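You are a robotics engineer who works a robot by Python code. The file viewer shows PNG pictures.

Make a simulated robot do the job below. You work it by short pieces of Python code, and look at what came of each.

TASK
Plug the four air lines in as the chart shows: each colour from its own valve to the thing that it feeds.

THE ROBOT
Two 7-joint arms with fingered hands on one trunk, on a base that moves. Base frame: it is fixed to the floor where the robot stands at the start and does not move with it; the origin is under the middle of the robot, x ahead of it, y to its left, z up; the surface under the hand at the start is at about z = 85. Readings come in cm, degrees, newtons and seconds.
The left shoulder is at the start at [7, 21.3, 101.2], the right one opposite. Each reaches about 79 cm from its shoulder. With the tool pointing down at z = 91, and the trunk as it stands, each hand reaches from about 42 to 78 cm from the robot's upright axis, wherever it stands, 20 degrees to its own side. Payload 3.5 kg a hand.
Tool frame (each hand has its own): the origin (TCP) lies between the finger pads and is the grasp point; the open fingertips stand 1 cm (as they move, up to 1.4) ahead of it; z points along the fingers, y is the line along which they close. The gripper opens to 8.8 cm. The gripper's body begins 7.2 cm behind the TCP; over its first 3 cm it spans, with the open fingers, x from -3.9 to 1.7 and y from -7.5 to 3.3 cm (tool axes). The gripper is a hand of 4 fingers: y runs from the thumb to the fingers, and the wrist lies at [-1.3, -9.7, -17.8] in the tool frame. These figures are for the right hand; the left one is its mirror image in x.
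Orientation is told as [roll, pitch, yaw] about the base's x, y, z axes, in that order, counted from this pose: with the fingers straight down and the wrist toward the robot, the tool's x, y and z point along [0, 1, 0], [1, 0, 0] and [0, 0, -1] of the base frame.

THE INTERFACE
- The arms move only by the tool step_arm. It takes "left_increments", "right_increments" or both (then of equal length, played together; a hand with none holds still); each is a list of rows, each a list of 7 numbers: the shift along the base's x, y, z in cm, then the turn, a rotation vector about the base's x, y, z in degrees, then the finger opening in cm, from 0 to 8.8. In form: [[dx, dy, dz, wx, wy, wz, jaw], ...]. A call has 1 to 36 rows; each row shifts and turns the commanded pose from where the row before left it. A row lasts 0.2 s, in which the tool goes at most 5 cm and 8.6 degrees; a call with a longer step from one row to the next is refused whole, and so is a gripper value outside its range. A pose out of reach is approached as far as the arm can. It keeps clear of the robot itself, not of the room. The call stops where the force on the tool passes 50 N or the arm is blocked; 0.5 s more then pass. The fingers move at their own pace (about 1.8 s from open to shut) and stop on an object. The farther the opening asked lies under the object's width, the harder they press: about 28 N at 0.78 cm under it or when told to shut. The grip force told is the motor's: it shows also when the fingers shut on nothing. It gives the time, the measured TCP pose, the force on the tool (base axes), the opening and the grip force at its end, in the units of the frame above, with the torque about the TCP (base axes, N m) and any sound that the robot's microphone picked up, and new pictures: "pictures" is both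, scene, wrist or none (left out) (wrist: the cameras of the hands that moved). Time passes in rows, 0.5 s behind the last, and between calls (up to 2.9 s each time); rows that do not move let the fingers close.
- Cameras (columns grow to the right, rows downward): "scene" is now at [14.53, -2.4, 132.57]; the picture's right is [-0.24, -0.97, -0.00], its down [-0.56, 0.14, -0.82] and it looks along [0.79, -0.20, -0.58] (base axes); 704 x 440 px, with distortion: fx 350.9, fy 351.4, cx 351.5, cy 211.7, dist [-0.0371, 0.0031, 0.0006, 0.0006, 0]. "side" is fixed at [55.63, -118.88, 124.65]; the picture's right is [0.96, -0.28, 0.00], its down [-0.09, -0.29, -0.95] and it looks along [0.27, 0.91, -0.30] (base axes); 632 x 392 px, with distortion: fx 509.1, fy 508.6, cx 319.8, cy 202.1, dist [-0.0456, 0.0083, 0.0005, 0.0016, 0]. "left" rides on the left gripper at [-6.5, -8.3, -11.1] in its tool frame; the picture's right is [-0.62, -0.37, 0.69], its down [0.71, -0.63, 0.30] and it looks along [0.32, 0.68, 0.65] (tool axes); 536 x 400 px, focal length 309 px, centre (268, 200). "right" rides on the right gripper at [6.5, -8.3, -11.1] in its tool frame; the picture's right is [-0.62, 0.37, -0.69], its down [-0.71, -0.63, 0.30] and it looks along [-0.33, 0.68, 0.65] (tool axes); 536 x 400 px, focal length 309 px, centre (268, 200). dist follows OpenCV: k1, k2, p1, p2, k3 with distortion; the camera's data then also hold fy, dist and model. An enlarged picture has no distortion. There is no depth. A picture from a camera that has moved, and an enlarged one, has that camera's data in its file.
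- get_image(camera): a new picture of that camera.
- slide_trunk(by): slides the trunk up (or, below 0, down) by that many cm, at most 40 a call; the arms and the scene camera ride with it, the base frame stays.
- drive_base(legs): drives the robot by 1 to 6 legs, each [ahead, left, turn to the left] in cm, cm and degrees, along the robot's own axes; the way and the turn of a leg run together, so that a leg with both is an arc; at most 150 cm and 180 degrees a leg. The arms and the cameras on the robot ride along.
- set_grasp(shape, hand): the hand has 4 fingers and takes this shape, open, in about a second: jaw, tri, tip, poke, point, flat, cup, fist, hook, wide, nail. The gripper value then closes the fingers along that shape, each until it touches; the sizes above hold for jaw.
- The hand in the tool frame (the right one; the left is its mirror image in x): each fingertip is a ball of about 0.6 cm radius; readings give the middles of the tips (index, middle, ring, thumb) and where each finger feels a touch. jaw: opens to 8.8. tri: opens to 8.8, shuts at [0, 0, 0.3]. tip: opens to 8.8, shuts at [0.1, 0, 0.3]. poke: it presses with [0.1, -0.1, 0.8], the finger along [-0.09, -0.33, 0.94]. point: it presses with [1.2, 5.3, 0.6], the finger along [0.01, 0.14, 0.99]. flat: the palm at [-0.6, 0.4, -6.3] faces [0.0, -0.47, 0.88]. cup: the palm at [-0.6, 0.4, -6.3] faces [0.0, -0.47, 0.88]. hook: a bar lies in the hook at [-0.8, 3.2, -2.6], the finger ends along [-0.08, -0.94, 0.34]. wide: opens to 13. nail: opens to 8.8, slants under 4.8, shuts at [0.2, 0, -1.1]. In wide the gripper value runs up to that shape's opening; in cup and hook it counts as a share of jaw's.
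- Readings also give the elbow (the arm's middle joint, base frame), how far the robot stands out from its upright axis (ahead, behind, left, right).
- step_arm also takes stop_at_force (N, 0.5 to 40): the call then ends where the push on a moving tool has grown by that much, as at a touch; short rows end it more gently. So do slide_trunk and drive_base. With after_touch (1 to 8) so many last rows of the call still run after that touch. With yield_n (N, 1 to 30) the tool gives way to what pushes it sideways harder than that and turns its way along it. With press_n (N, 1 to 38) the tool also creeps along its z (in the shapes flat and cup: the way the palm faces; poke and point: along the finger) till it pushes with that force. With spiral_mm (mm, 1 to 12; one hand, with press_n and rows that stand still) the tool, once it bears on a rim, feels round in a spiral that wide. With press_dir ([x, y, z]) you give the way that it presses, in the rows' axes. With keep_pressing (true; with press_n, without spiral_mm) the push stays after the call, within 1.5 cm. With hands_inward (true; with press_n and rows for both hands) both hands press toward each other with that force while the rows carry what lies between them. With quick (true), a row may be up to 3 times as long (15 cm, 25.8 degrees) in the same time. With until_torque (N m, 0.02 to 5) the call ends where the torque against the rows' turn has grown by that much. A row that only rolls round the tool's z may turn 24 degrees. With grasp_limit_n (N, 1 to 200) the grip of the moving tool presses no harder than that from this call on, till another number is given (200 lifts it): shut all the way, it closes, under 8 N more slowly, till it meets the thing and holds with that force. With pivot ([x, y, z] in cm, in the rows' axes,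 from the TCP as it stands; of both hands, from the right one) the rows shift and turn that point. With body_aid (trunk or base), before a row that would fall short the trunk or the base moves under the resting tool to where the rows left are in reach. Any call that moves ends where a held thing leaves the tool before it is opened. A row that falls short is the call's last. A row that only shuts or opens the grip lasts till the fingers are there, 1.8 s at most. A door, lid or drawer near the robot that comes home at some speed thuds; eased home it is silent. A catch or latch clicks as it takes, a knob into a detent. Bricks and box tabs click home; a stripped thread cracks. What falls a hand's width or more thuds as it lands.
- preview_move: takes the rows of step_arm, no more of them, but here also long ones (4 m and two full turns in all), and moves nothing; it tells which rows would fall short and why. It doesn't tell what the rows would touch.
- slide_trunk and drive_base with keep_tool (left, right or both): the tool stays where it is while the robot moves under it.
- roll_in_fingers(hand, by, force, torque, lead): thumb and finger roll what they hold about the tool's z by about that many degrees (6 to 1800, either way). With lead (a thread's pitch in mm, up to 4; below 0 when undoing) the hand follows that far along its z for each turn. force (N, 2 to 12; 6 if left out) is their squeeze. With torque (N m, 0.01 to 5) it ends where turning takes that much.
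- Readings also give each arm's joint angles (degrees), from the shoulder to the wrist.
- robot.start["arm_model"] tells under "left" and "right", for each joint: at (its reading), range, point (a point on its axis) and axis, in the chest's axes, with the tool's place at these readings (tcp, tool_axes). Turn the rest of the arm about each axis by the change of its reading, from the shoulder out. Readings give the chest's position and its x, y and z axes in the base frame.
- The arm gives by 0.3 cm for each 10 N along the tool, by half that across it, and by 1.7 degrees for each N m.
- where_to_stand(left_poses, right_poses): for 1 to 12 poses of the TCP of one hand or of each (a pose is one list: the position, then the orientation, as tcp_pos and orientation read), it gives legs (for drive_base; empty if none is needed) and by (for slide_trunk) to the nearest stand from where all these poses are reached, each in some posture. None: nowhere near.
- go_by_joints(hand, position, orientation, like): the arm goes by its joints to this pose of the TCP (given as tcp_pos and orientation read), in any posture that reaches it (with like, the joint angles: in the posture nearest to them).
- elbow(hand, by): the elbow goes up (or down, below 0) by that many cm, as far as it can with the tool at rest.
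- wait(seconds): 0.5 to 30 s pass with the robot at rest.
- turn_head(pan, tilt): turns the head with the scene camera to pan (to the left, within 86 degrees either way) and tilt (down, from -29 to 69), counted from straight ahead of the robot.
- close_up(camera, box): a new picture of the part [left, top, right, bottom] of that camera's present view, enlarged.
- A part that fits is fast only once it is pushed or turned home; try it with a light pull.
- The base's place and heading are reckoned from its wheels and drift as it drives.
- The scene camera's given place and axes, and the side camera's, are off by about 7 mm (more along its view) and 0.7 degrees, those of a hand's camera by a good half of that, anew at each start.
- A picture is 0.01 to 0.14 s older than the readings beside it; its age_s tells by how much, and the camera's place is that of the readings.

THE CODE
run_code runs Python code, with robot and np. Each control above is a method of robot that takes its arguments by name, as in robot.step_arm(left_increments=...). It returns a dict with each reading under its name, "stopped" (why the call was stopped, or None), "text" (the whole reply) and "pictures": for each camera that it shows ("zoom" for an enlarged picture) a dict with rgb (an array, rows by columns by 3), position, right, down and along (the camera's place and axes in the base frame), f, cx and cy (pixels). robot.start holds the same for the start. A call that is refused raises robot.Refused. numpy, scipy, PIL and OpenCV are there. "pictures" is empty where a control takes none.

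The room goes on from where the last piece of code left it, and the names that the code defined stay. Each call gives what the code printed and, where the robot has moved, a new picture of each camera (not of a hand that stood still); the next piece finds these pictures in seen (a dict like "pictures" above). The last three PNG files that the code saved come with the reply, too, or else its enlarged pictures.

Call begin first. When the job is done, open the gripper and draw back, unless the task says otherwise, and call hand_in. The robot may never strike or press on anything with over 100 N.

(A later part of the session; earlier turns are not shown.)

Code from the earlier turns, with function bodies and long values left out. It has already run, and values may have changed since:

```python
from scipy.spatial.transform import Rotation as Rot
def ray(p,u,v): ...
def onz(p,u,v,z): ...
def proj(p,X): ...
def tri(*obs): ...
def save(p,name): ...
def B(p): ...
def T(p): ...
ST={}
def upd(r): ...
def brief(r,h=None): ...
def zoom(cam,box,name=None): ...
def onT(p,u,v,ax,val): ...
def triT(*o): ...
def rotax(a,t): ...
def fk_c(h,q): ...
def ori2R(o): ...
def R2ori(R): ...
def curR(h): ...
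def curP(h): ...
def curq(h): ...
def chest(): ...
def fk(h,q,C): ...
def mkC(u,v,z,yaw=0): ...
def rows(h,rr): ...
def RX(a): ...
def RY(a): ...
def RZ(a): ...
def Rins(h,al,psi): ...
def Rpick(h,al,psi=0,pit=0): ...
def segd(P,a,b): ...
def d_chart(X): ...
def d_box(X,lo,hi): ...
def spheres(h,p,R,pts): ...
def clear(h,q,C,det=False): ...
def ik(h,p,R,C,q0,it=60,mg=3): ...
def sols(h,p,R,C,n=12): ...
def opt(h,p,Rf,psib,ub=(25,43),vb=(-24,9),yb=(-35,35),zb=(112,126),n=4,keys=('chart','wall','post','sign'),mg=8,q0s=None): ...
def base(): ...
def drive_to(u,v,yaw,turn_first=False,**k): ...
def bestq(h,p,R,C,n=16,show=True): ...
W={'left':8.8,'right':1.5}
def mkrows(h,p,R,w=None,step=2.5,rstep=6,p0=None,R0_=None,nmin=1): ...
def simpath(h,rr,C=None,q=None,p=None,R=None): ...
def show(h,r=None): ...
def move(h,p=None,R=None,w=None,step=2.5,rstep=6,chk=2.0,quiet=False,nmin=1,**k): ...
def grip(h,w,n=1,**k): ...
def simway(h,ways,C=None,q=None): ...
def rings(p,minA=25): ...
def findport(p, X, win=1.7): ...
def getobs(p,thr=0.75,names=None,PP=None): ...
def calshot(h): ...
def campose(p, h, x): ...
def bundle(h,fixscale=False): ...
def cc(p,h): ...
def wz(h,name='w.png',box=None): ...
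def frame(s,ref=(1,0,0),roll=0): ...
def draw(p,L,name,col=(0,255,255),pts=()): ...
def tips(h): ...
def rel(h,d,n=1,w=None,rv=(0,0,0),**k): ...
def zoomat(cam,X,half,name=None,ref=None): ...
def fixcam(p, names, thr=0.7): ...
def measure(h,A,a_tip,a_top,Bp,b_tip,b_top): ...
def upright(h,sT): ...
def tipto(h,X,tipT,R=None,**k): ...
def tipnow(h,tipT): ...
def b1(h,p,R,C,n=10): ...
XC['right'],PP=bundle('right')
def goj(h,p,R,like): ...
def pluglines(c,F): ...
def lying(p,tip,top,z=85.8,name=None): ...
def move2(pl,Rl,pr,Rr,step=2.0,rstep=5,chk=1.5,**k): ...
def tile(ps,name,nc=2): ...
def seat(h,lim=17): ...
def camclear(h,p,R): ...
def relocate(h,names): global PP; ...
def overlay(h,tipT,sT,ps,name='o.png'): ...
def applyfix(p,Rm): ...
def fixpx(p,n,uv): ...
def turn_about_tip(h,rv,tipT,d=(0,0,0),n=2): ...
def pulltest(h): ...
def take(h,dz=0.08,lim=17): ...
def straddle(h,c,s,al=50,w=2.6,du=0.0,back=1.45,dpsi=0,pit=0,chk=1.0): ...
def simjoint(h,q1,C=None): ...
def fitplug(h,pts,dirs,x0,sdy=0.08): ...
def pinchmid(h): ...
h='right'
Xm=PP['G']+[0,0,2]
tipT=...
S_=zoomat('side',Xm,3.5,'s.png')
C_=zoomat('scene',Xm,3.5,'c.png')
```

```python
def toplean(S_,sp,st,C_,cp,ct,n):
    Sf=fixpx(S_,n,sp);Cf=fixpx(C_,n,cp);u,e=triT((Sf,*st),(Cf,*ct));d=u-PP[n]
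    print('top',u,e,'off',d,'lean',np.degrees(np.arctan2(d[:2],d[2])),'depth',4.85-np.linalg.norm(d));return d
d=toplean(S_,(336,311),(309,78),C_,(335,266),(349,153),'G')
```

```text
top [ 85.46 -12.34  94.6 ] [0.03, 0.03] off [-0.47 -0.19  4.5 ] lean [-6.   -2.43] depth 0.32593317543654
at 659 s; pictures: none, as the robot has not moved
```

```python
rel(h,[0.22,0.08,0],n=3)
rel(h,[0,0,-0.9],n=8,stop_at_force=6)
S_=zoomat('side',Xm,3.5,'s.png');C_=zoomat('scene',Xm,3.5,'c.png');print(curP(h)+curR(h)@pinchmid(h),ST[h+'_fingertips'])
```

```text
right p [ 86.25 -12.33  92.56] F [-1.13  1.22  0.7 ] M [-0.01  0.04  0.  ] w 0.84 g 11.0 q [ 93.  56.  15.  91. -47. -33. -32.] {'chart': 9.0, 'table': 6.7, 'blocks': 1.4}
  > right_touch: [[0.23, 0.57, 0.41], -, -, [0.17, -1.05, 0.34]]
  > right joints allow a turn about the tool's z of: [190.0, -40.0]
right p [ 86.46 -12.36  91.78] F [-0.8   1.69  6.3 ] M [ 0.02  0.06 -0.01] w 0.93 g 10.7 q [ 90.  55.  17.  89. -48. -33. -32.] {'chart': 9.0, 'table': 5.9, 'blocks': 0.6}
  > right_touch: [[0.21, 0.49, 0.4], -, -, [0.32, -0.99, 0.18]]
  > right joints allow a turn about the tool's z of: [190.0, -40.0]
[ 86.01 -12.27  91.88] [[0.18, 0.87, 0.35], [-0.69, -0.13, -4.83], [-2.05, -0.41, -5.56], [0.19, -1.26, 0.23]]
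at 662 s; pictures: scene, right, side, s.png, c.png
```

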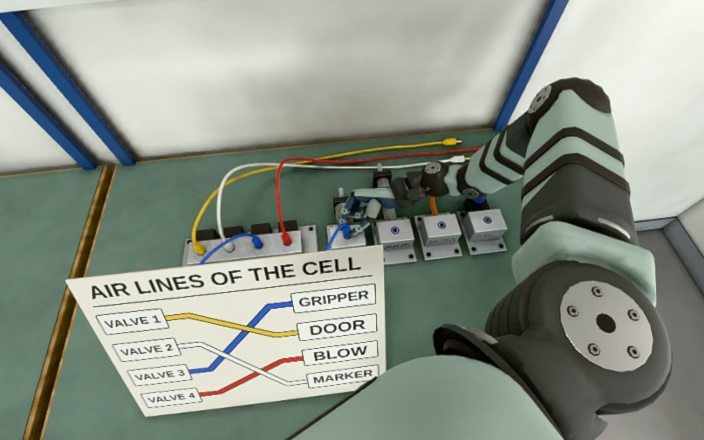

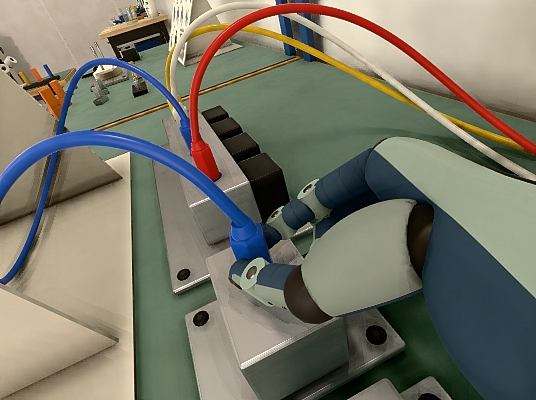

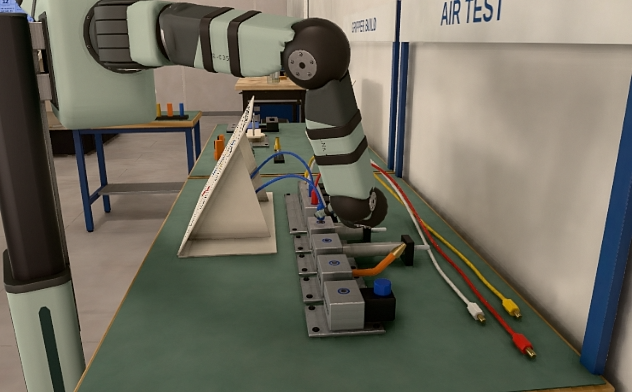

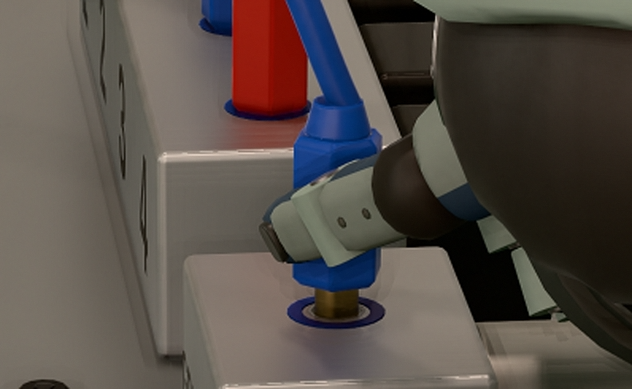

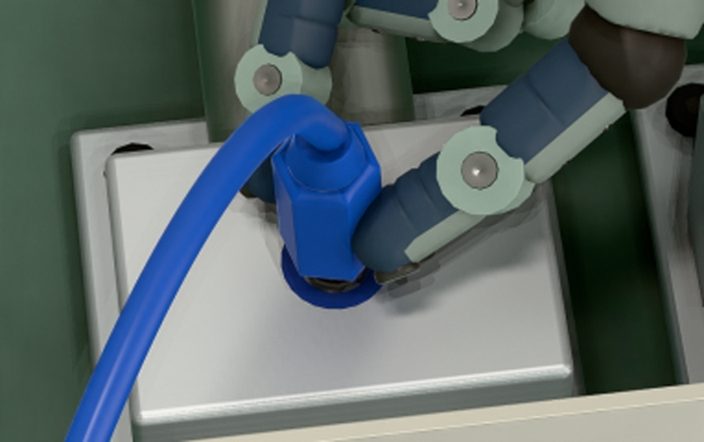

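```python
pmid=pinchmid(h);rv=curR(h)[:,1]*6
Rt=Rot.from_rotvec(rv,degrees=True).as_matrix()@curR(h)
if Rt[2,2]>curR(h)[2,2]: rv=-rv
turn_about_tip(h,rv,pmid,d=(0,0,0.1),n=4);print(np.degrees(np.arccos(-curR(h)[2,2])))
r=grip(h,0,2,grasp_limit_n=25);show(h,r);print(ST[h+'_fingertips'])
S_=zoomat('side',Xm,3.5,'s.png');C_=zoomat('scene',Xm,3.5,'c.png');print(curP(h)+curR(h)@pinchmid(h))
```

```text
right p [ 86.46 -12.35  91.82] F [-0.96  0.85  4.8 ] M [0.05 0.05 0.01] w 0.92 g 10.9 q [ 97.  54.  11.  94. -43. -28. -37.] {'chart': 8.9, 'table': 6.4, 'blocks': 1.1}
  > right_touch: [[0.25, 0.51, 0.46], -, -, [0.31, -0.96, 0.23]]
  > right joints allow a turn about the tool's z of: [200.0, -50.0]
56.10005864059421
right p [ 86.49 -12.27  91.96] F [-1.92  1.09  5.5 ] M [0.06 0.04 0.01] w 0.75 g 25.1 q [ 97.  54.  11.  94. -43. -28. -37.] {'chart': 8.9, 'table': 6.4, 'blocks': 1.1}
  > left_mean force: [-0.07, -0.14, 0.06]
  > right_mean force: [-1.64, 1.93, 4.65]
  > right_touch: [[0.13, 0.53, 0.34], -, -, [0.26, -0.98, 0.15]]
  > right joints allow a turn about the tool's z of: [200.0, -50.0]
[[0.08, 0.86, 0.26], [-0.69, -0.13, -4.83], [-2.05, -0.41, -5.56], [0.15, -1.32, 0.2]]
[ 86.11 -12.22  91.98]
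at 664 s; pictures: scene, right, side, s.png, c.png
```

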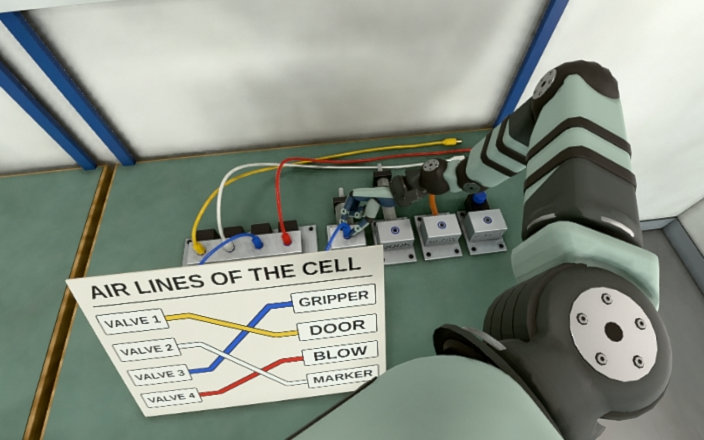

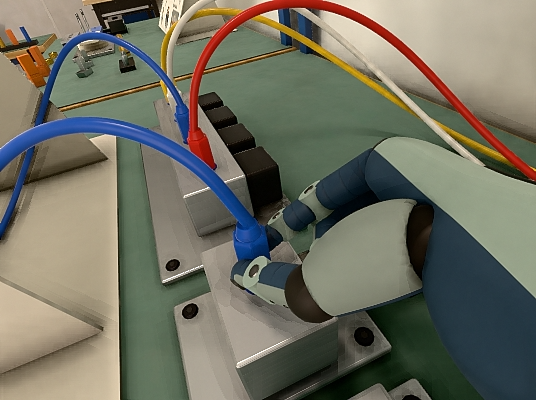

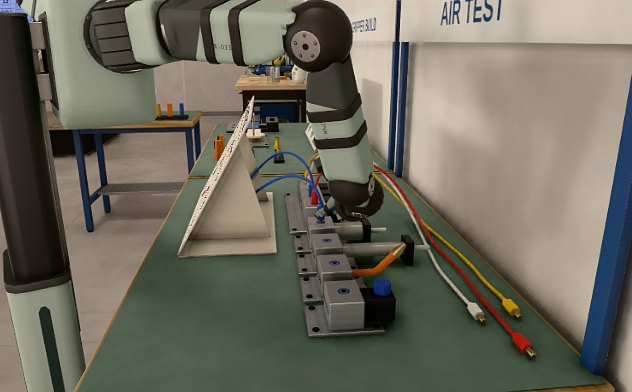

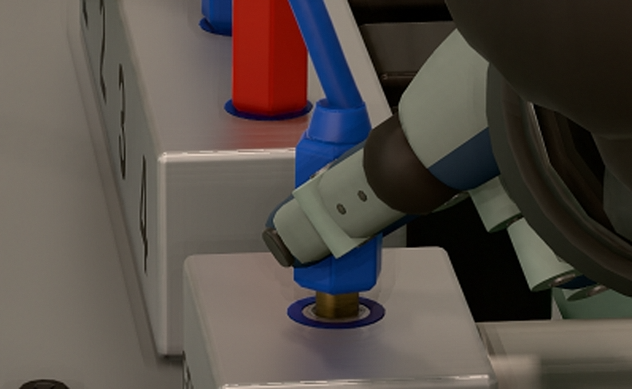

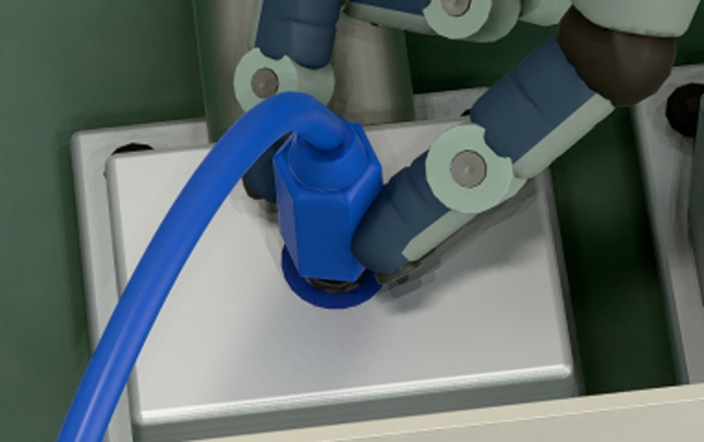

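```python
r=rel(h,[-0.12,-0.05,-1.3],n=13,stop_at_force=17)
S_=zoomat('side',Xm,3.5,'s.png');C_=zoomat('scene',Xm,3.5,'c.png');print(curP(h)+curR(h)@pinchmid(h),ST[h+'_fingertips'])
```

```text
right p [ 86.39 -12.29  91.21] F [-0.26 -0.86 15.3 ] M [0.07 0.07 0.01] w 0.7 g 25.2 q [ 95.  54.  12.  93. -44. -28. -37.] {'chart': 8.7, 'table': 5.8, 'blocks': 0.5}
  > right_touch: [[0.1, 0.5, 0.29], -, -, [0.24, -0.99, 0.17]]
  > right joints allow a turn about the tool's z of: [200.0, -40.0]
  > heard: snap
[ 86.01 -12.27  91.22] [[0.08, 0.86, 0.26], [-0.69, -0.13, -4.83], [-2.1, -0.27, -5.51], [0.15, -1.32, 0.2]]
at 667 s; pictures: scene, right, side, s.png, c.png
```

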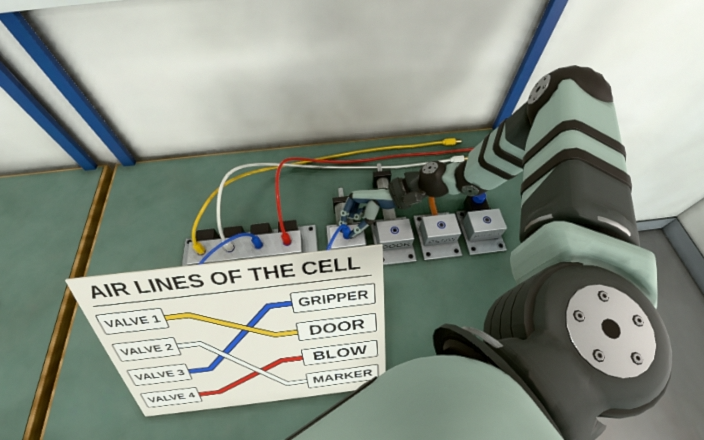

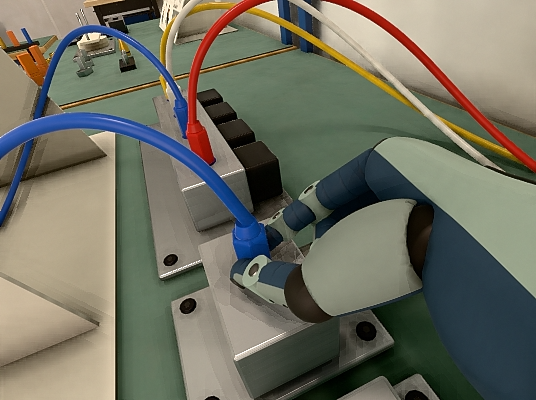

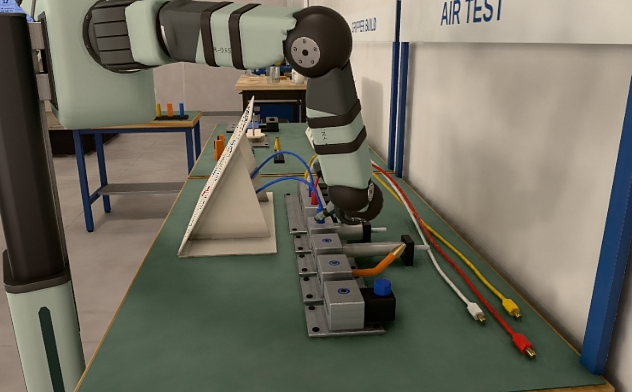

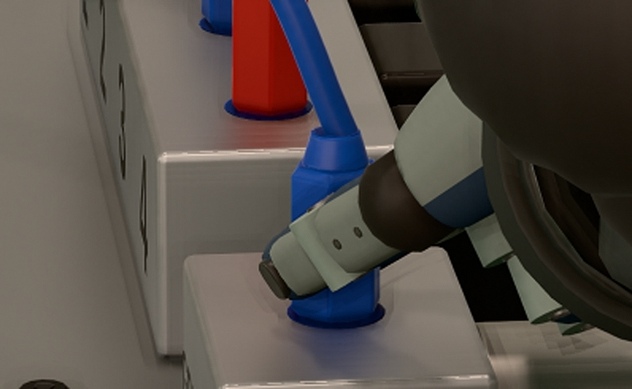

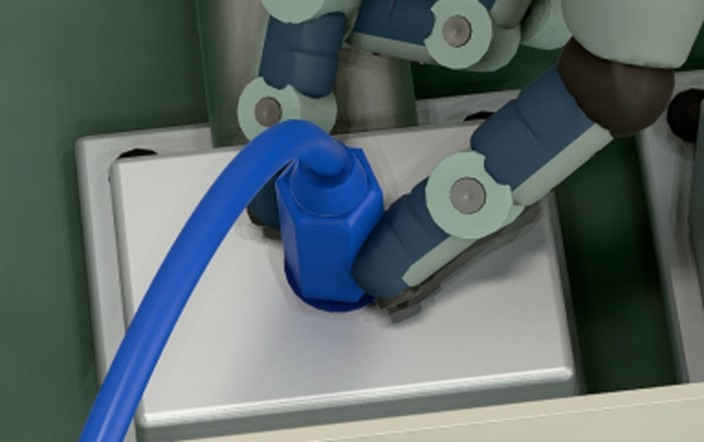

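```python
def pull2(h,lim=-3.0,name='pull.png'):
    z0=curP(h)[2];f=np.array(ST[h+'_force'])
    for i in range(16):
        st=0.2 if f[2]>5 else 0.1
        r=robot.step_arm(**rows(h,[[0,0,st,0,0,0,W[h]]]+[[0,0,0,0,0,0,W[h]]]*3));upd(r)
        f=np.array(r.get(h+'_mean force',r[h+'_force']));print('  pull',f,'rise',round(curP(h)[2]-z0,2))
        if f[2]<lim or curP(h)[2]-z0>0.75: break
    p=zoomat('side',curP(h),3.5,name)
    r=robot.step_arm(**rows(h,[[0,0,-0.15,0,0,0,W[h]]]*2));upd(r);show(h)
pull2(h)
```

```text
pull [-1.44 -0.55 12.21] rise 0.05
  pull [-0.61 -0.44 10.14] rise 0.07
  pull [-0.31  0.85  5.44] rise 0.27
  pull [-0.4   1.47  4.86] rise 0.29
  pull [-1.24  2.29  2.03] rise 0.13
  pull [-0.73  2.64  0.19] rise 0.16
  pull [-0.67  3.35 -1.88] rise 0.31
  pull [-0.36  3.37 -3.  ] rise 0.31
  pull [-1.25  3.88 -4.26] rise 0.3
right p [ 86.26 -12.41  91.39] F [-0.98  3.28  0.2 ] M [0.04 0.05 0.02] w 0.69 g 25.4 q [ 97.  54.  11.  94. -44. -27. -37.] {'chart': 8.7, 'table': 6.0, 'blocks': 0.7}
at 676 s; pictures: scene, side, pull.png
```

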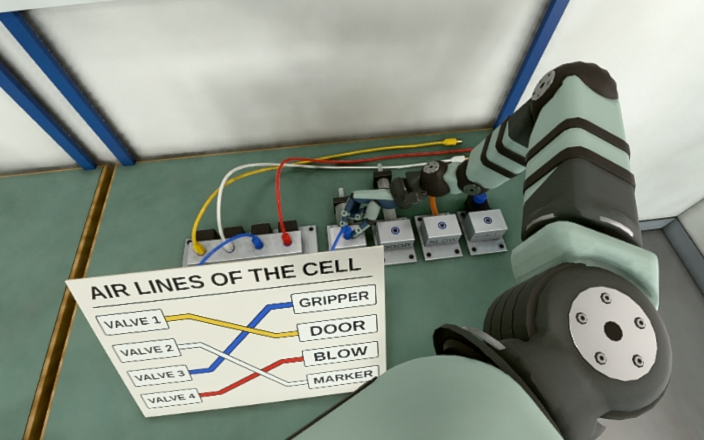

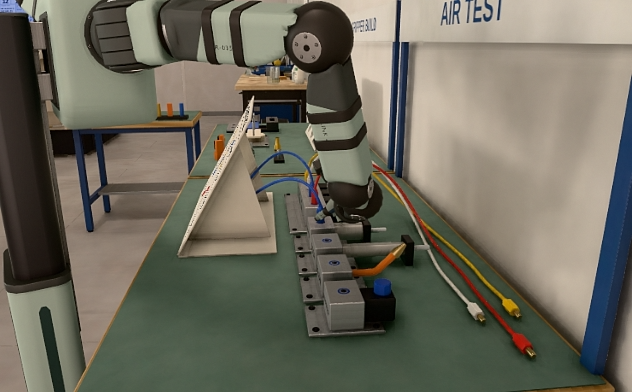

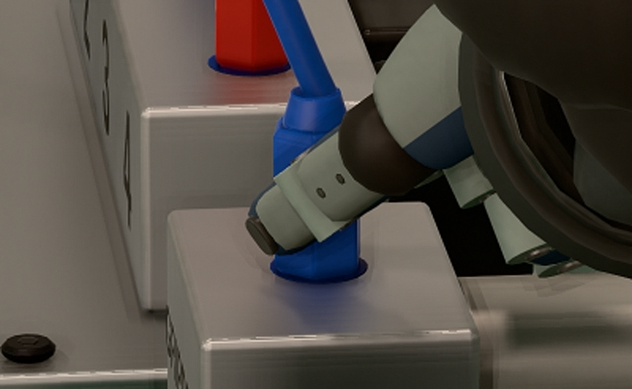

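```python
def letgo(h):
    rel(h,[0,0,-0.5],n=4,stop_at_force=8)
    r=robot.step_arm(**rows(h,[[0,0,0.12,0,0,0,W[h]]]*2));upd(r)
    r=grip(h,3.0,3,grasp_limit_n=17);show(h,r)
    rel(h,-3.2*curR(h)[:,2]+[0,0,0.7],n=6,stop_at_force=4)
letgo(h)
rel(h,[1,-2,3],n=3,stop_at_force=5)
S_=zoomat('side',Xm,3.5,'s.png');C_=zoomat('scene',Xm,3.5,'c.png')
```

```text
right p [ 86.32 -12.42  91.3 ] F [-0.22  1.28  8.1 ] M [0.03 0.06 0.01] w 0.69 g 25.1 q [ 96.  54.  11.  94. -44. -28. -37.] {'chart': 8.7, 'table': 5.9, 'blocks': 0.6}
  > right_touch: [[0.05, 0.47, 0.34], -, -, [0.11, -1.02, 0.18]]
  > right joints allow a turn about the tool's z of: [200.0, -40.0]
right p [ 86.35 -12.5   91.28] F [0.66 0.32 0.1 ] M [-0.03 -0.01  0.  ] w 3.12 g 0.1 q [ 96.  54.  11.  94. -44. -27. -38.] {'chart': 8.7, 'table': 5.9, 'blocks': 0.6}
  > left_mean force: [-0.01, -0.15, -0.18]
  > right_mean force: [-0.1, 0.32, 1.02]
  > right joints allow a turn about the tool's z of: [200.0, -40.0]
right p [ 88.21 -14.33  93.67] F [-0.05 -0.31  0.3 ] M [0.03 0.01 0.01] w 3.09 g 0.1 q [103.  56.   8.  93. -42. -32. -35.] {'chart': 11.3, 'table': 8.2, 'blocks': 2.9}
  > right joints allow a turn about the tool's z of: [200.0, -40.0]
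right p [ 89.11 -16.36  96.92] F [ 0.12 -0.08 -0.4 ] M [ 0.01 -0.02  0.01] w 3.09 g 0.1 q [113.  59.   2.  95. -41. -36. -34.] {'table': 11.4, 'blocks': 6.1}
  > right joints allow a turn about the tool's z of: [190.0, -40.0]
at 683 s; pictures: scene, right, side, s.png, c.png
```

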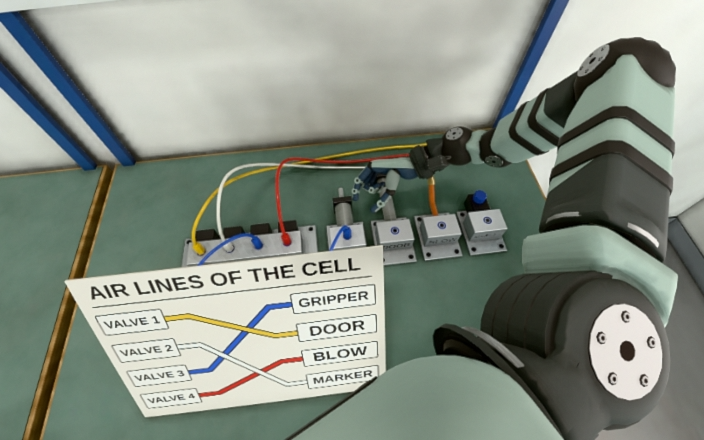

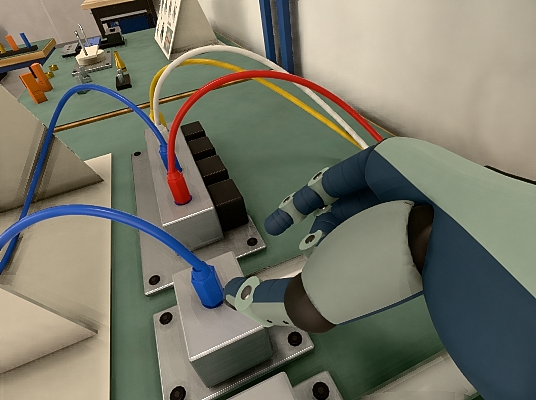

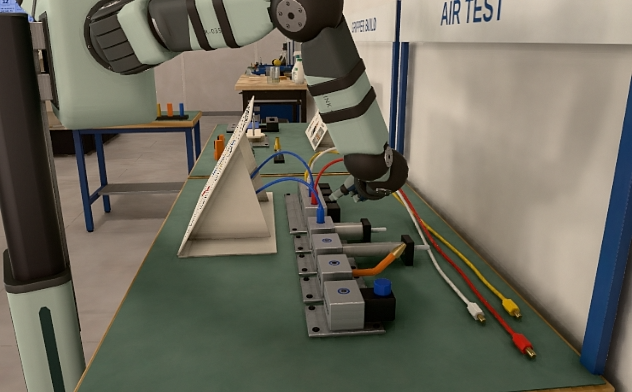

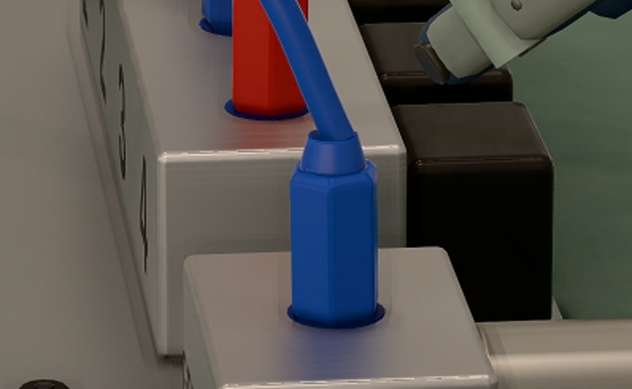

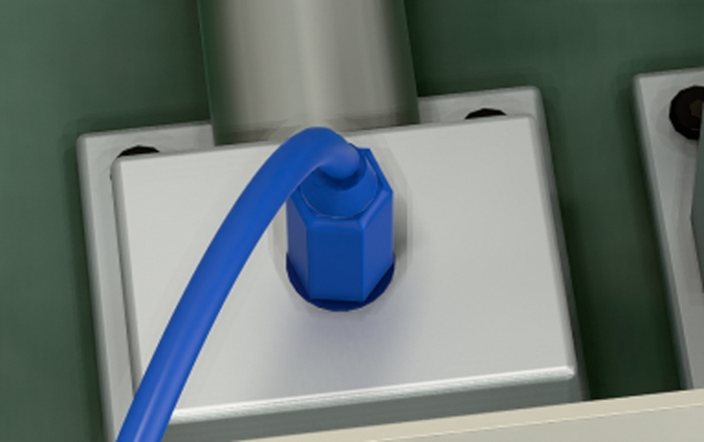

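```python
gy=np.array([112.4,-42.5,86.0]);Ry=Rpick(h,50,0,0);gr=np.array([109.4,-52,86.0])
for (bu,bv,yaw) in [(40,-10,25),(41,-18,10),(41,-18,25),(41.5,-23,15),(41.5,-23,30),(41.5,-23,0),(41,-15,0)]:
  for cz in (126,118):
    C=mkC(bu+0.2,bv,cz,yaw);out=[]
    for p_,R_ in((gy,Ry),(gr,Ry),(PP['D']+[0.3,-0.2,1.5],Rins(h,52,48)),(PP['B']+[0.3,-0.2,1.5],Rins(h,52,48))):
        so=[x for x in sols(h,p_,R_,C,n=6) if x[1][0]>50]
        out.append((so[0][1].round(0).tolist(),{k:v for k,v in so[0][2].items() if v[0]<4 and k!='blocks'}) if so else None)
    print((bu,bv,yaw,cz));[print('    ',o) for o in out]
```

```text
(40, -10, 25, 126)
     ([69.0, 52.0, 78.0, 53.0, 37.0, 42.0, -83.0], {'table': (2.3, 20), 'wall': (-0.4, 20)})
     ([90.0, 51.0, 20.0, 60.0, 25.0, 24.0, -52.0], {'table': (2.3, 20), 'wall': (2.6, 20)})
     ([102.0, 73.0, 17.0, 91.0, -20.0, -45.0, -55.0], {})
     ([104.0, 79.0, 11.0, 78.0, -26.0, -61.0, -54.0], {})
(40, -10, 25, 118)
     ([55.0, 61.0, 119.0, 67.0, 44.0, 58.0, -103.0], {'table': (2.3, 20), 'wall': (-0.4, 20)})
     ([112.0, 56.0, 11.0, 73.0, 32.0, 25.0, -56.0], {'table': (2.3, 20), 'wall': (2.6, 20)})
     ([68.0, 91.0, 86.0, 102.0, 26.0, -45.0, -69.0], {})
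     ([108.0, 96.0, 51.0, 86.0, 50.0, -58.0, -93.0], {})
(41, -18, 10, 126)
     ([71.0, 11.0, 73.0, 20.0, 40.0, 35.0, -85.0], {'table': (2.3, 20), 'wall': (-0.4, 20)})
     ([87.0, 7.0, -7.0, 53.0, 28.0, 5.0, -15.0], {'table': (2.3, 20), 'wall': (2.6, 20)})
     ([83.0, 49.0, 52.0, 88.0, -3.0, -36.0, -55.0], {})
     ([65.0, 63.0, 84.0, 82.0, 29.0, -47.0, -79.0], {})
(41, -18, 10, 118)
     ([91.0, 12.0, 40.0, 43.0, 54.0, 17.0, -51.0], {'table': (2.3, 20), 'wall': (-0.4, 20)})
     ([69.0, 45.0, 101.0, 64.0, 47.0, 57.0, -98.0], {'table': (2.3, 20), 'wall': (2.6, 20)})
     ([112.0, 31.0, 4.0, 96.0, -48.0, -28.0, -26.0], {})
     ([114.0, 45.0, 1.0, 91.0, -46.0, -43.0, -31.0], {})
(41, -18, 25, 126)
     ([89.0, 15.0, -4.0, 59.0, 34.0, 6.0, -10.0], {'table': (2.3, 20), 'wall': (-0.4, 20)})
     ([55.0, 63.0, 98.0, 69.0, 34.0, 53.0, -91.0], {'table': (2.3, 20), 'wall': (2.6, 20)})
     ([80.0, 74.0, 54.0, 99.0, -0.0, -33.0, -61.0], {})
     ([74.0, 84.0, 60.0, 92.0, 7.0, -48.0, -71.0], {})
(41, -18, 25, 118)
     ([90.0, 46.0, 61.0, 66.0, 62.0, 41.0, -57.0], {'table': (2.3, 20), 'wall': (-0.4, 20)})
     ([63.0, 69.0, 103.0, 79.0, 52.0, 55.0, -85.0], {'table': (2.3, 20), 'wall': (2.6, 20)})
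     ([122.0, 77.0, 21.0, 110.0, 2.0, -33.0, -54.0], {})
     ([153.0, 104.0, 19.0, 99.0, 56.0, -41.0, -85.0], {})
(41.5, -23, 15, 126)
     ([71.0, 18.0, 79.0, 33.0, 47.0, 46.0, -78.0], {'table': (2.3, 20), 'wall': (-0.4, 20)})
     ([58.0, 43.0, 103.0, 62.0, 34.0, 60.0, -100.0], {'table': (2.3, 20), 'wall': (2.6, 20)})
     ([97.0, 22.0, -2.0, 87.0, -61.0, -14.0, -23.0], {})
     ([98.0, 44.0, 7.0, 88.0, -47.0, -34.0, -36.0], {})
(41.5, -23, 15, 118)
     ([89.0, 19.0, 56.0, 48.0, 63.0, 31.0, -53.0], {'table': (2.3, 20), 'wall': (-0.4, 20)})
     ([90.0, 40.0, 61.0, 69.0, 60.0, 42.0, -59.0], {'table': (2.3, 20), 'wall': (2.6, 20)})
     ([87.0, 60.0, 65.0, 104.0, 12.0, -26.0, -52.0], {})
     ([116.0, 62.0, 20.0, 103.0, -11.0, -40.0, -49.0], {})
(41.5, -23, 30, 126)
     ([74.0, 44.0, 71.0, 59.0, 56.0, 47.0, -57.0], {'table': (2.3, 20), 'wall': (-0.4, 20)})
     ([92.0, 14.0, -25.0, 79.0, 21.0, 14.0, 8.0], {'table': (2.3, 20), 'wall': (2.6, 20)})
     ([100.0, 40.0, -11.0, 99.0, -64.0, -13.0, -33.0], {})
     ([155.0, 98.0, -12.0, 99.0, 20.0, -39.0, -76.0], {})
(41.5, -23, 30, 118)
     ([68.0, 53.0, 103.0, 69.0, 72.0, 62.0, -66.0], {'table': (2.3, 20), 'wall': (-0.4, 20)})
     ([68.0, 71.0, 96.0, 84.0, 63.0, 57.0, -68.0], {'table': (2.3, 20), 'wall': (2.6, 20)})
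     ([114.0, 27.0, -30.0, 109.0, -78.0, -10.0, -28.0], {})
     ([150.0, 66.0, -33.0, 110.0, -30.0, -39.0, -48.0], {})
(41.5, -23, 0, 126)
     None
     ([73.0, -3.0, 26.0, 18.0, 43.0, 6.0, -51.0], {'table': (2.3, 20), 'wall': (2.6, 20)})
     ([88.0, 21.0, 36.0, 78.0, -25.0, -32.0, -35.0], {})
     ([84.0, 39.0, 48.0, 79.0, -6.0, -45.0, -53.0], {})
(41.5, -23, 0, 118)
     ([74.0, -3.0, 103.0, 16.0, 29.0, 54.0, -119.0], {'table': (2.3, 20), 'wall': (-0.4, 20)})
     ([70.0, 22.0, 104.0, 51.0, 41.0, 61.0, -107.0], {'table': (2.3, 20), 'wall': (2.6, 20)})
     ([71.0, 37.0, 95.0, 88.0, 38.0, -28.0, -64.0], {})
     ([105.0, 14.0, -7.0, 80.0, -72.0, -27.0, -10.0], {})
(41, -15, 0, 126)
     None
     ([75.0, 3.0, 8.0, 22.0, 32.0, -3.0, -39.0], {'table': (2.3, 20), 'wall': (2.6, 20)})
     ([90.0, 25.0, 23.0, 74.0, -40.0, -38.0, -29.0], {})
     ([85.0, 44.0, 43.0, 72.0, -12.0, -56.0, -52.0], {})
(41, -15, 0, 118)
     ([84.0, -11.0, -12.0, 27.0, 32.0, -20.0, -20.0], {'table': (2.3, 20), 'wall': (-0.4, 20)})
     ([91.0, 17.0, 43.0, 46.0, 44.0, 20.0, -64.0], {'table': (2.3, 20), 'wall': (2.6, 20)})
     ([103.0, 5.0, -16.0, 76.0, -81.0, -17.0, -4.0], {})
     ([105.0, 41.0, 21.0, 81.0, -33.0, -53.0, -33.0], {})
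at 683 s; pictures: none, as the robot has not moved
```

```python
ways=[([94,-26,104],Rins(h,52,40)),([101,-36,102],Rpick(h,90,10,10)),([109,-42.5,96],Ry),([111.3,-42.5,91.5],Ry)]
simway(h,ways+[(gy,Ry)])
for p_,R_ in ways: 
    r=move(h,p_,R_,stop_at_force=6,quiet=True)
    if r['stopped']: break
show(h)
Wp=wz(h,'w.png',[86,120,286,320]);S_=zoomat('side',[111,-46,87],7,'s.png')
```

```text
[ 94. -26. 104.] e 0 [141.  65. -19.  88. -40. -49. -27.] {'blocks': (7.3, 21)}
[101. -36. 102.] e 0 [143.  29. -35. 103. -15.  -7. -24.] {'wall': (9.8, 18)}
[109.  -42.5  96. ] e 0 [110.  14. -26.  87.  18.  12.  -6.] {'wall': (3.0, 20), 'blocks': (10.1, 15)}
[111.3 -42.5  91.5] e 0 [100.  16. -23.  73.  19.   8.  -5.] {'chart': (11.0, 2), 'table': (7.8, 20), 'wall': (0.7, 20), 'blocks': (8.6, 15)}
[112.4 -42.5  86. ] e 0 [ 87.  18. -20.  59.  20.   5.  -3.] {'chart': (7.9, 3), 'table': (2.3, 20), 'wall': (-0.4, 20), 'blocks': (7.9, 15)}
right p [111.34 -42.54  91.59] F [-0.47 -0.79 -0.2 ] M [-0.02 -0.01  0.01] w 3.09 g 0.1 q [100.  16. -23.  75.  19.   9.  -5.] {'chart': 11.0, 'table': 8.0, 'wall': 0.8, 'blocks': 8.6}
at 702 s; pictures: scene, right, side, w.png, s.png
```

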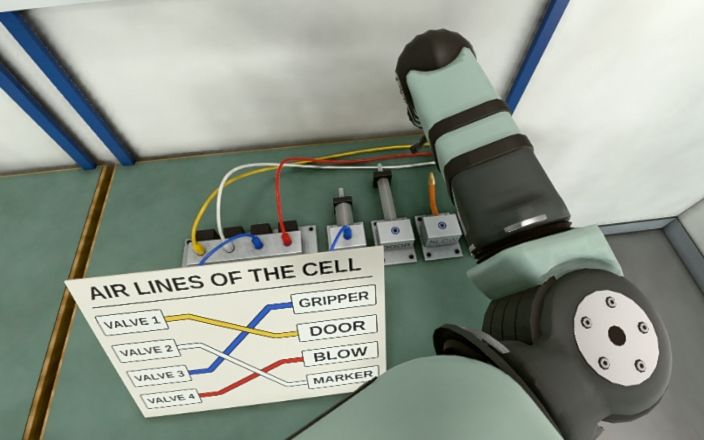

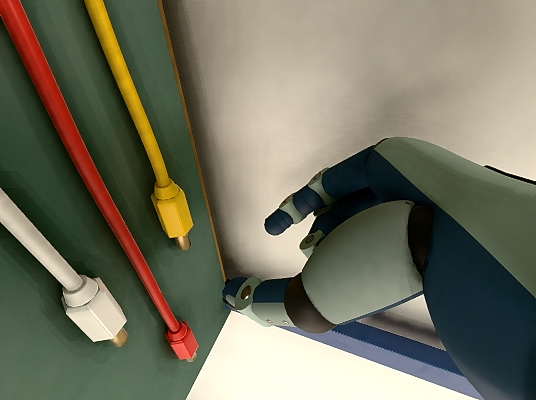

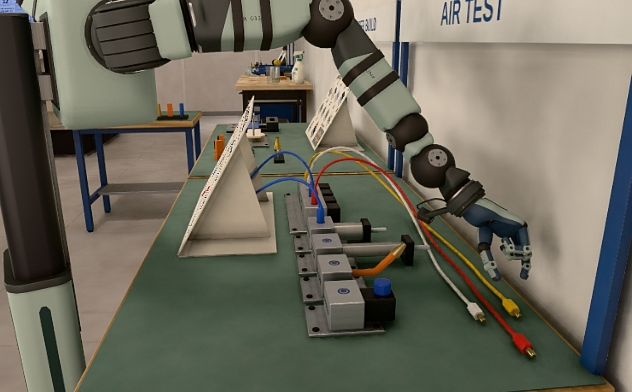

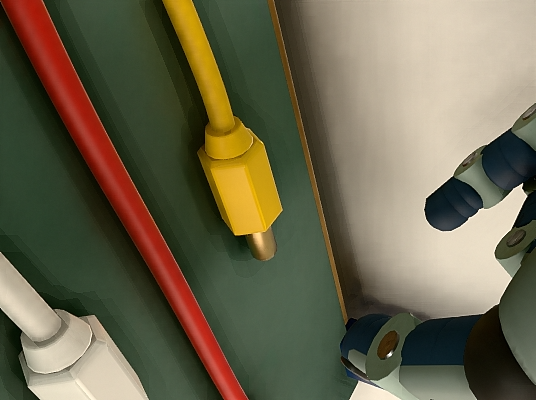

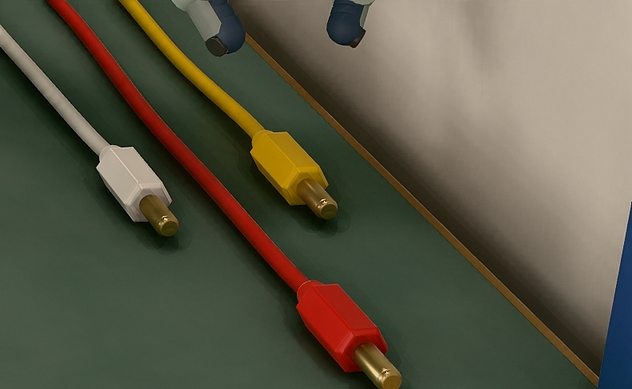

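```python
cy,sy=lying(Wp,(264,252),(223,127),z=85.8,name='l.png')
print('edge',onT(Wp,272,0,2,85),onT(Wp,343,320,2,85),'red hose',onT(Wp,130,205,2,85.5),onT(Wp,190,320,2,85.4))
print('side',onT(S_,327,209,2,85.8),onT(S_,256,137,2,85.8))
```

```text
tip [112.37 -45.52  85.8 ] top [112.46 -40.6   85.8 ] len 4.92 dir -91.0 hexfront [112.4  -43.96  85.8 ]
edge [116.62 -39.22  85.  ] [116.29 -55.25  85.  ] red hose [109.38 -40.55  85.5 ] [109.4  -45.19  85.4 ]
side [112.1  -45.15  85.8 ] [112.   -40.09  85.8 ]
at 702 s; pictures: l.png
```

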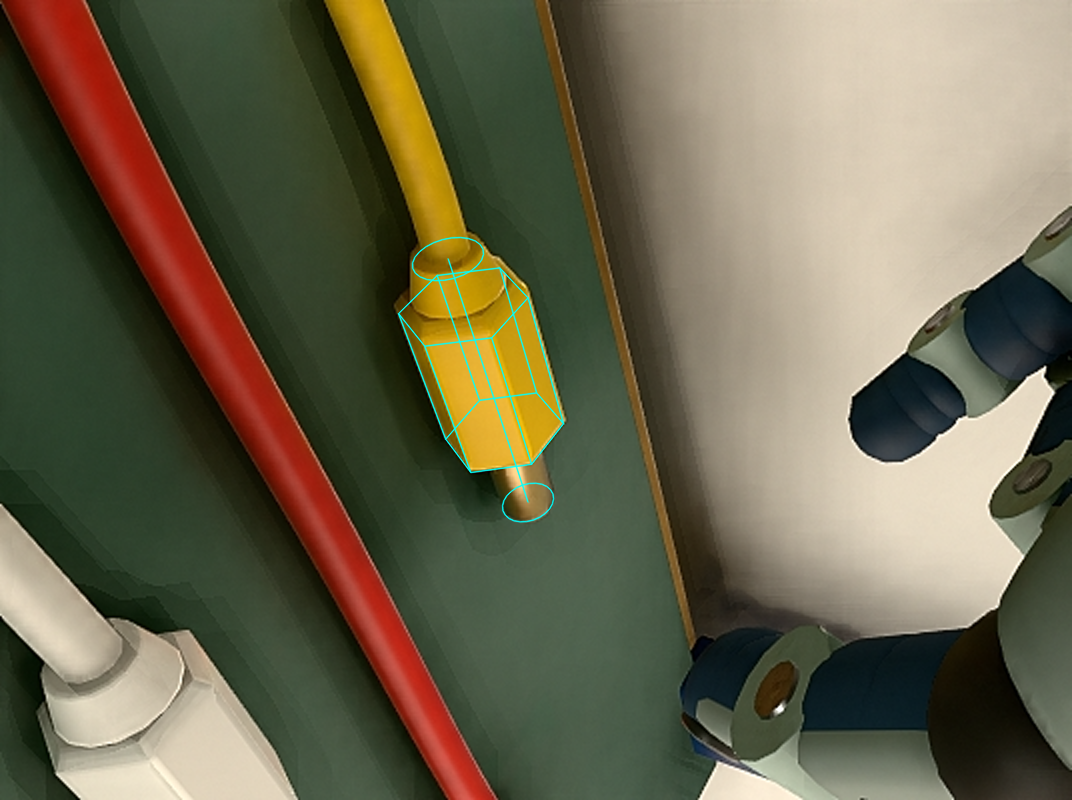

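```python
straddle(h,cy,sy,al=49,w=2.5,du=0.05,back=1.45)
Wp=wz(h,'w.png');S_=zoomat('side',cy+[0,1,1],4,'s.png')
```

```text
right p [112.5  -42.68  85.95] F [ 0.36 -0.34  2.5 ] M [-0.03 -0.02  0.01] w 2.4 g 0.0 q [ 87.  17. -20.  58.  22.   4.  -3.] {'chart': 7.6, 'table': 2.4, 'wall': -0.4, 'blocks': 8.2}
  STOPPED stopped in row 8 (right hand): the force on the tool changed by as much as was asked; the commanded pose now lies on the row's line, as far along as the tool got
  > right_touch: [[0.3, 2.04, 1.0], -, -, [0.17, -2.24, 0.96]]
  > right joints allow a turn about the tool's z of: [30.0, -60.0]
  > stopped in row 8 (right hand): the force on the tool changed by as much as was asked; the commanded pose now lies on the row's line, as far along as the tool got
goal [112.48 -42.51  85.8 ] tips [array([114.33, -42.91,  85.75]), array([110.57, -42.9 ,  85.76])]
at 707 s; pictures: scene, right, side, w.png, s.png
```

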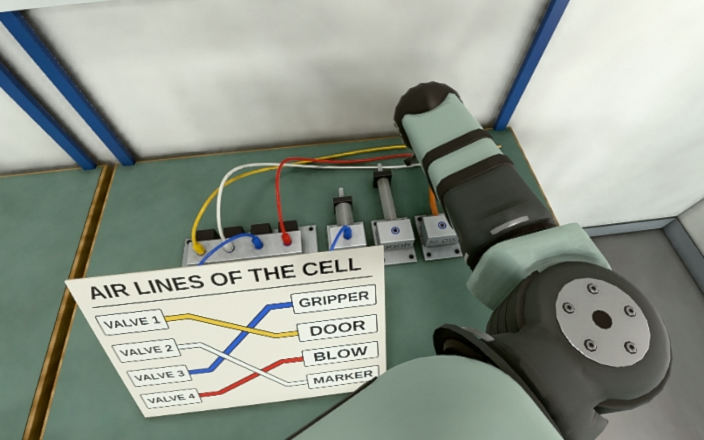

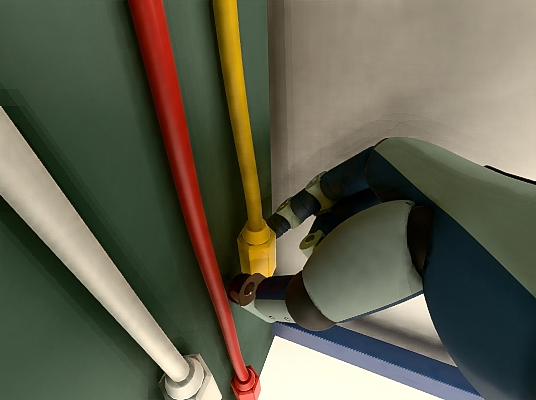

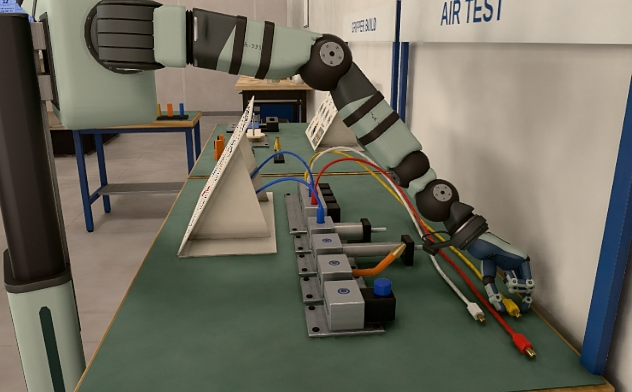

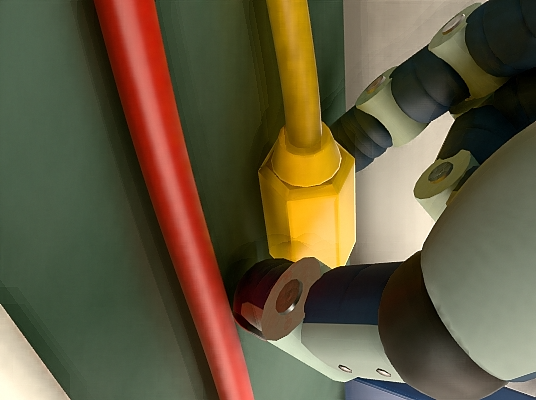

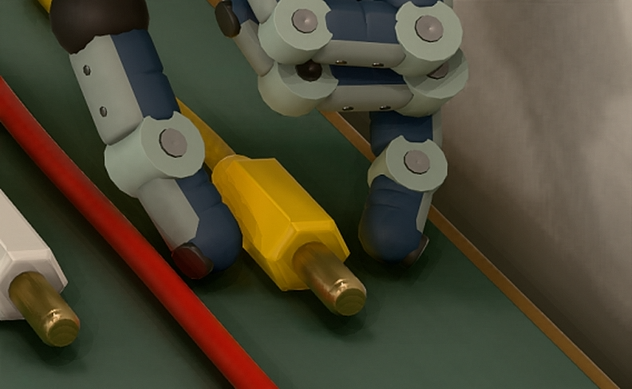

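```python
W[h]=2.4
rel(h,[0,0.3,0.1],n=2)
Wp=take(h,dz=0,lim=17);S_=zoomat('side',cy+[0,1,1],4,'s.png');print(tips(h))
```

```text
right p [112.36 -42.32  86.12] F [0.52 0.5  0.1 ] M [ 0.01 -0.03  0.01] w 1.93 g 2.9 q [ 87.  17. -20.  59.  22.   4.  -2.] {'chart': 7.6, 'table': 2.5, 'wall': -0.3, 'blocks': 8.1}
  > right_touch: [[0.15, 0.73, 0.32], -, -, [0.14, -0.91, 0.29]]
  > right joints allow a turn about the tool's z of: [40.0, -60.0]
right p [112.42 -42.36  86.22] F [-0.27 -0.76  2.4 ] M [ 0.   -0.01 -0.01] w 1.51 g 16.9 q [ 87.  17. -20.  59.  22.   4.  -2.] {'chart': 7.6, 'table': 2.6, 'wall': -0.4, 'blocks': 8.2}
  > left_mean force: [0.36, 0.0, 0.18]
  > right_mean force: [0.06, -0.19, 1.79]
  > right_touch: [[0.23, 0.7, 0.25], -, -, [0.09, -0.86, 0.29]]
  > right joints allow a turn about the tool's z of: [40.0, -60.0]
[[0.11, 0.88, 0.14], [-0.7, -0.28, -4.92], [-2.08, -0.28, -5.5], [0.02, -1.26, 0.17]]
[array([113.3 , -42.39,  86.05]), array([111.16, -42.44,  86.07])]
at 710 s; pictures: scene, right, side, w0.png, s.png
```

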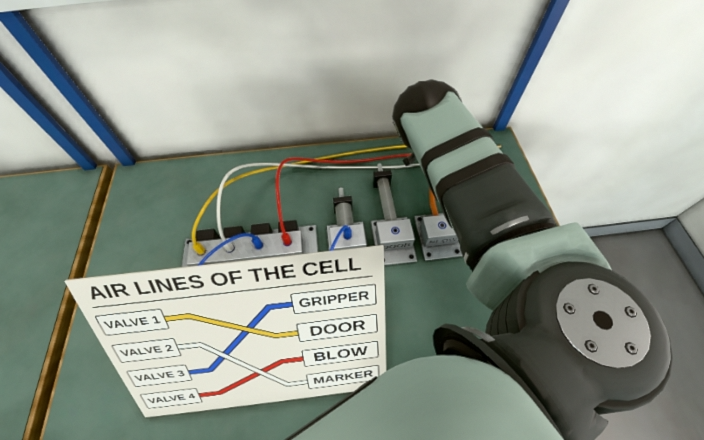

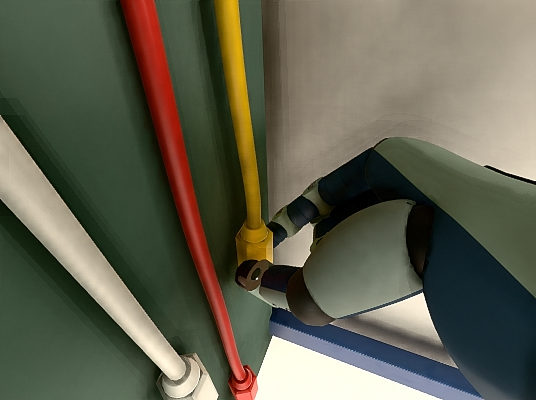

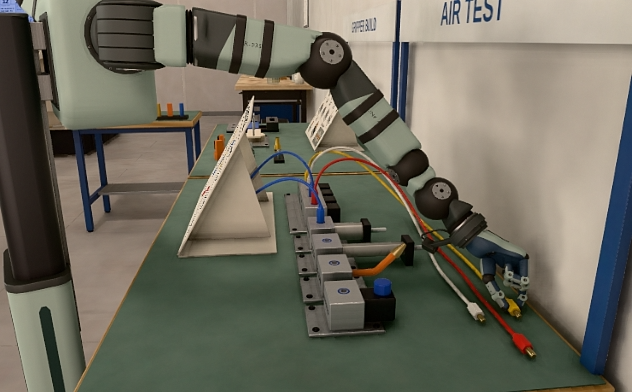

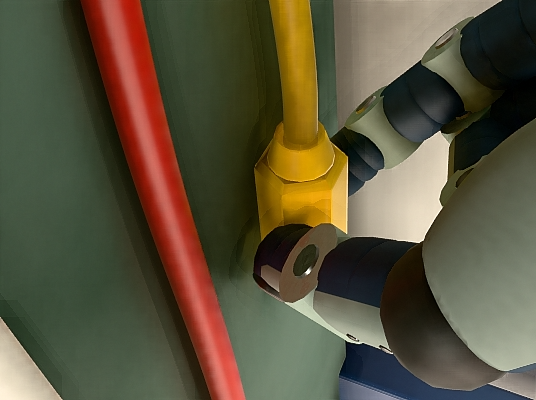

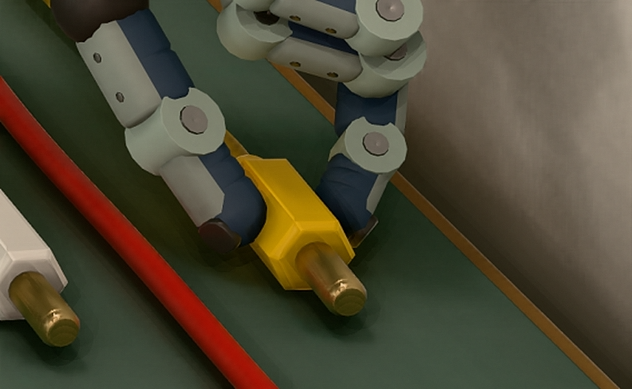

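```python
rel(h,[0,0,0.5],n=4)
rel(h,[-0.4,0,1.2],n=4);print(ST[h+'_fingertips'])
Wp=wz(h,'w.png');S_=zoomat('side',curP(h),3.5,'s.png');print(tips(h))
```

```text
right p [112.49 -42.25  86.45] F [0.88 0.76 0.2 ] M [ 0.02 -0.02  0.02] w 1.0 g 8.1 q [ 88.  17. -20.  60.  22.   4.  -2.] {'chart': 7.9, 'table': 2.9, 'wall': -0.4, 'blocks': 8.2}
  > right_touch: [[0.23, 0.75, 0.53], -, -, [0.18, -0.86, 0.37]]
  > right joints allow a turn about the tool's z of: [30.0, -60.0]
right p [112.04 -42.27  87.67] F [-0.2  -0.03 -0.9 ] M [-0.01 -0.    0.01] w 0.97 g 7.3 q [ 91.  16. -20.  64.  22.   6.  -3.] {'chart': 8.7, 'table': 4.1, 'wall': 0.1, 'blocks': 7.8}
  > right_touch: [[0.17, 0.64, 0.46], -, -, [0.17, -0.85, 0.42]]
  > right joints allow a turn about the tool's z of: [40.0, -70.0]
[[0.1, 0.97, 0.39], [-0.7, -0.28, -4.92], [-2.08, -0.28, -5.5], [0.11, -1.29, 0.17]]
[array([113.  , -42.47,  87.32]), array([110.75, -42.27,  87.46])]
at 712 s; pictures: scene, right, side, w.png, s.png
```

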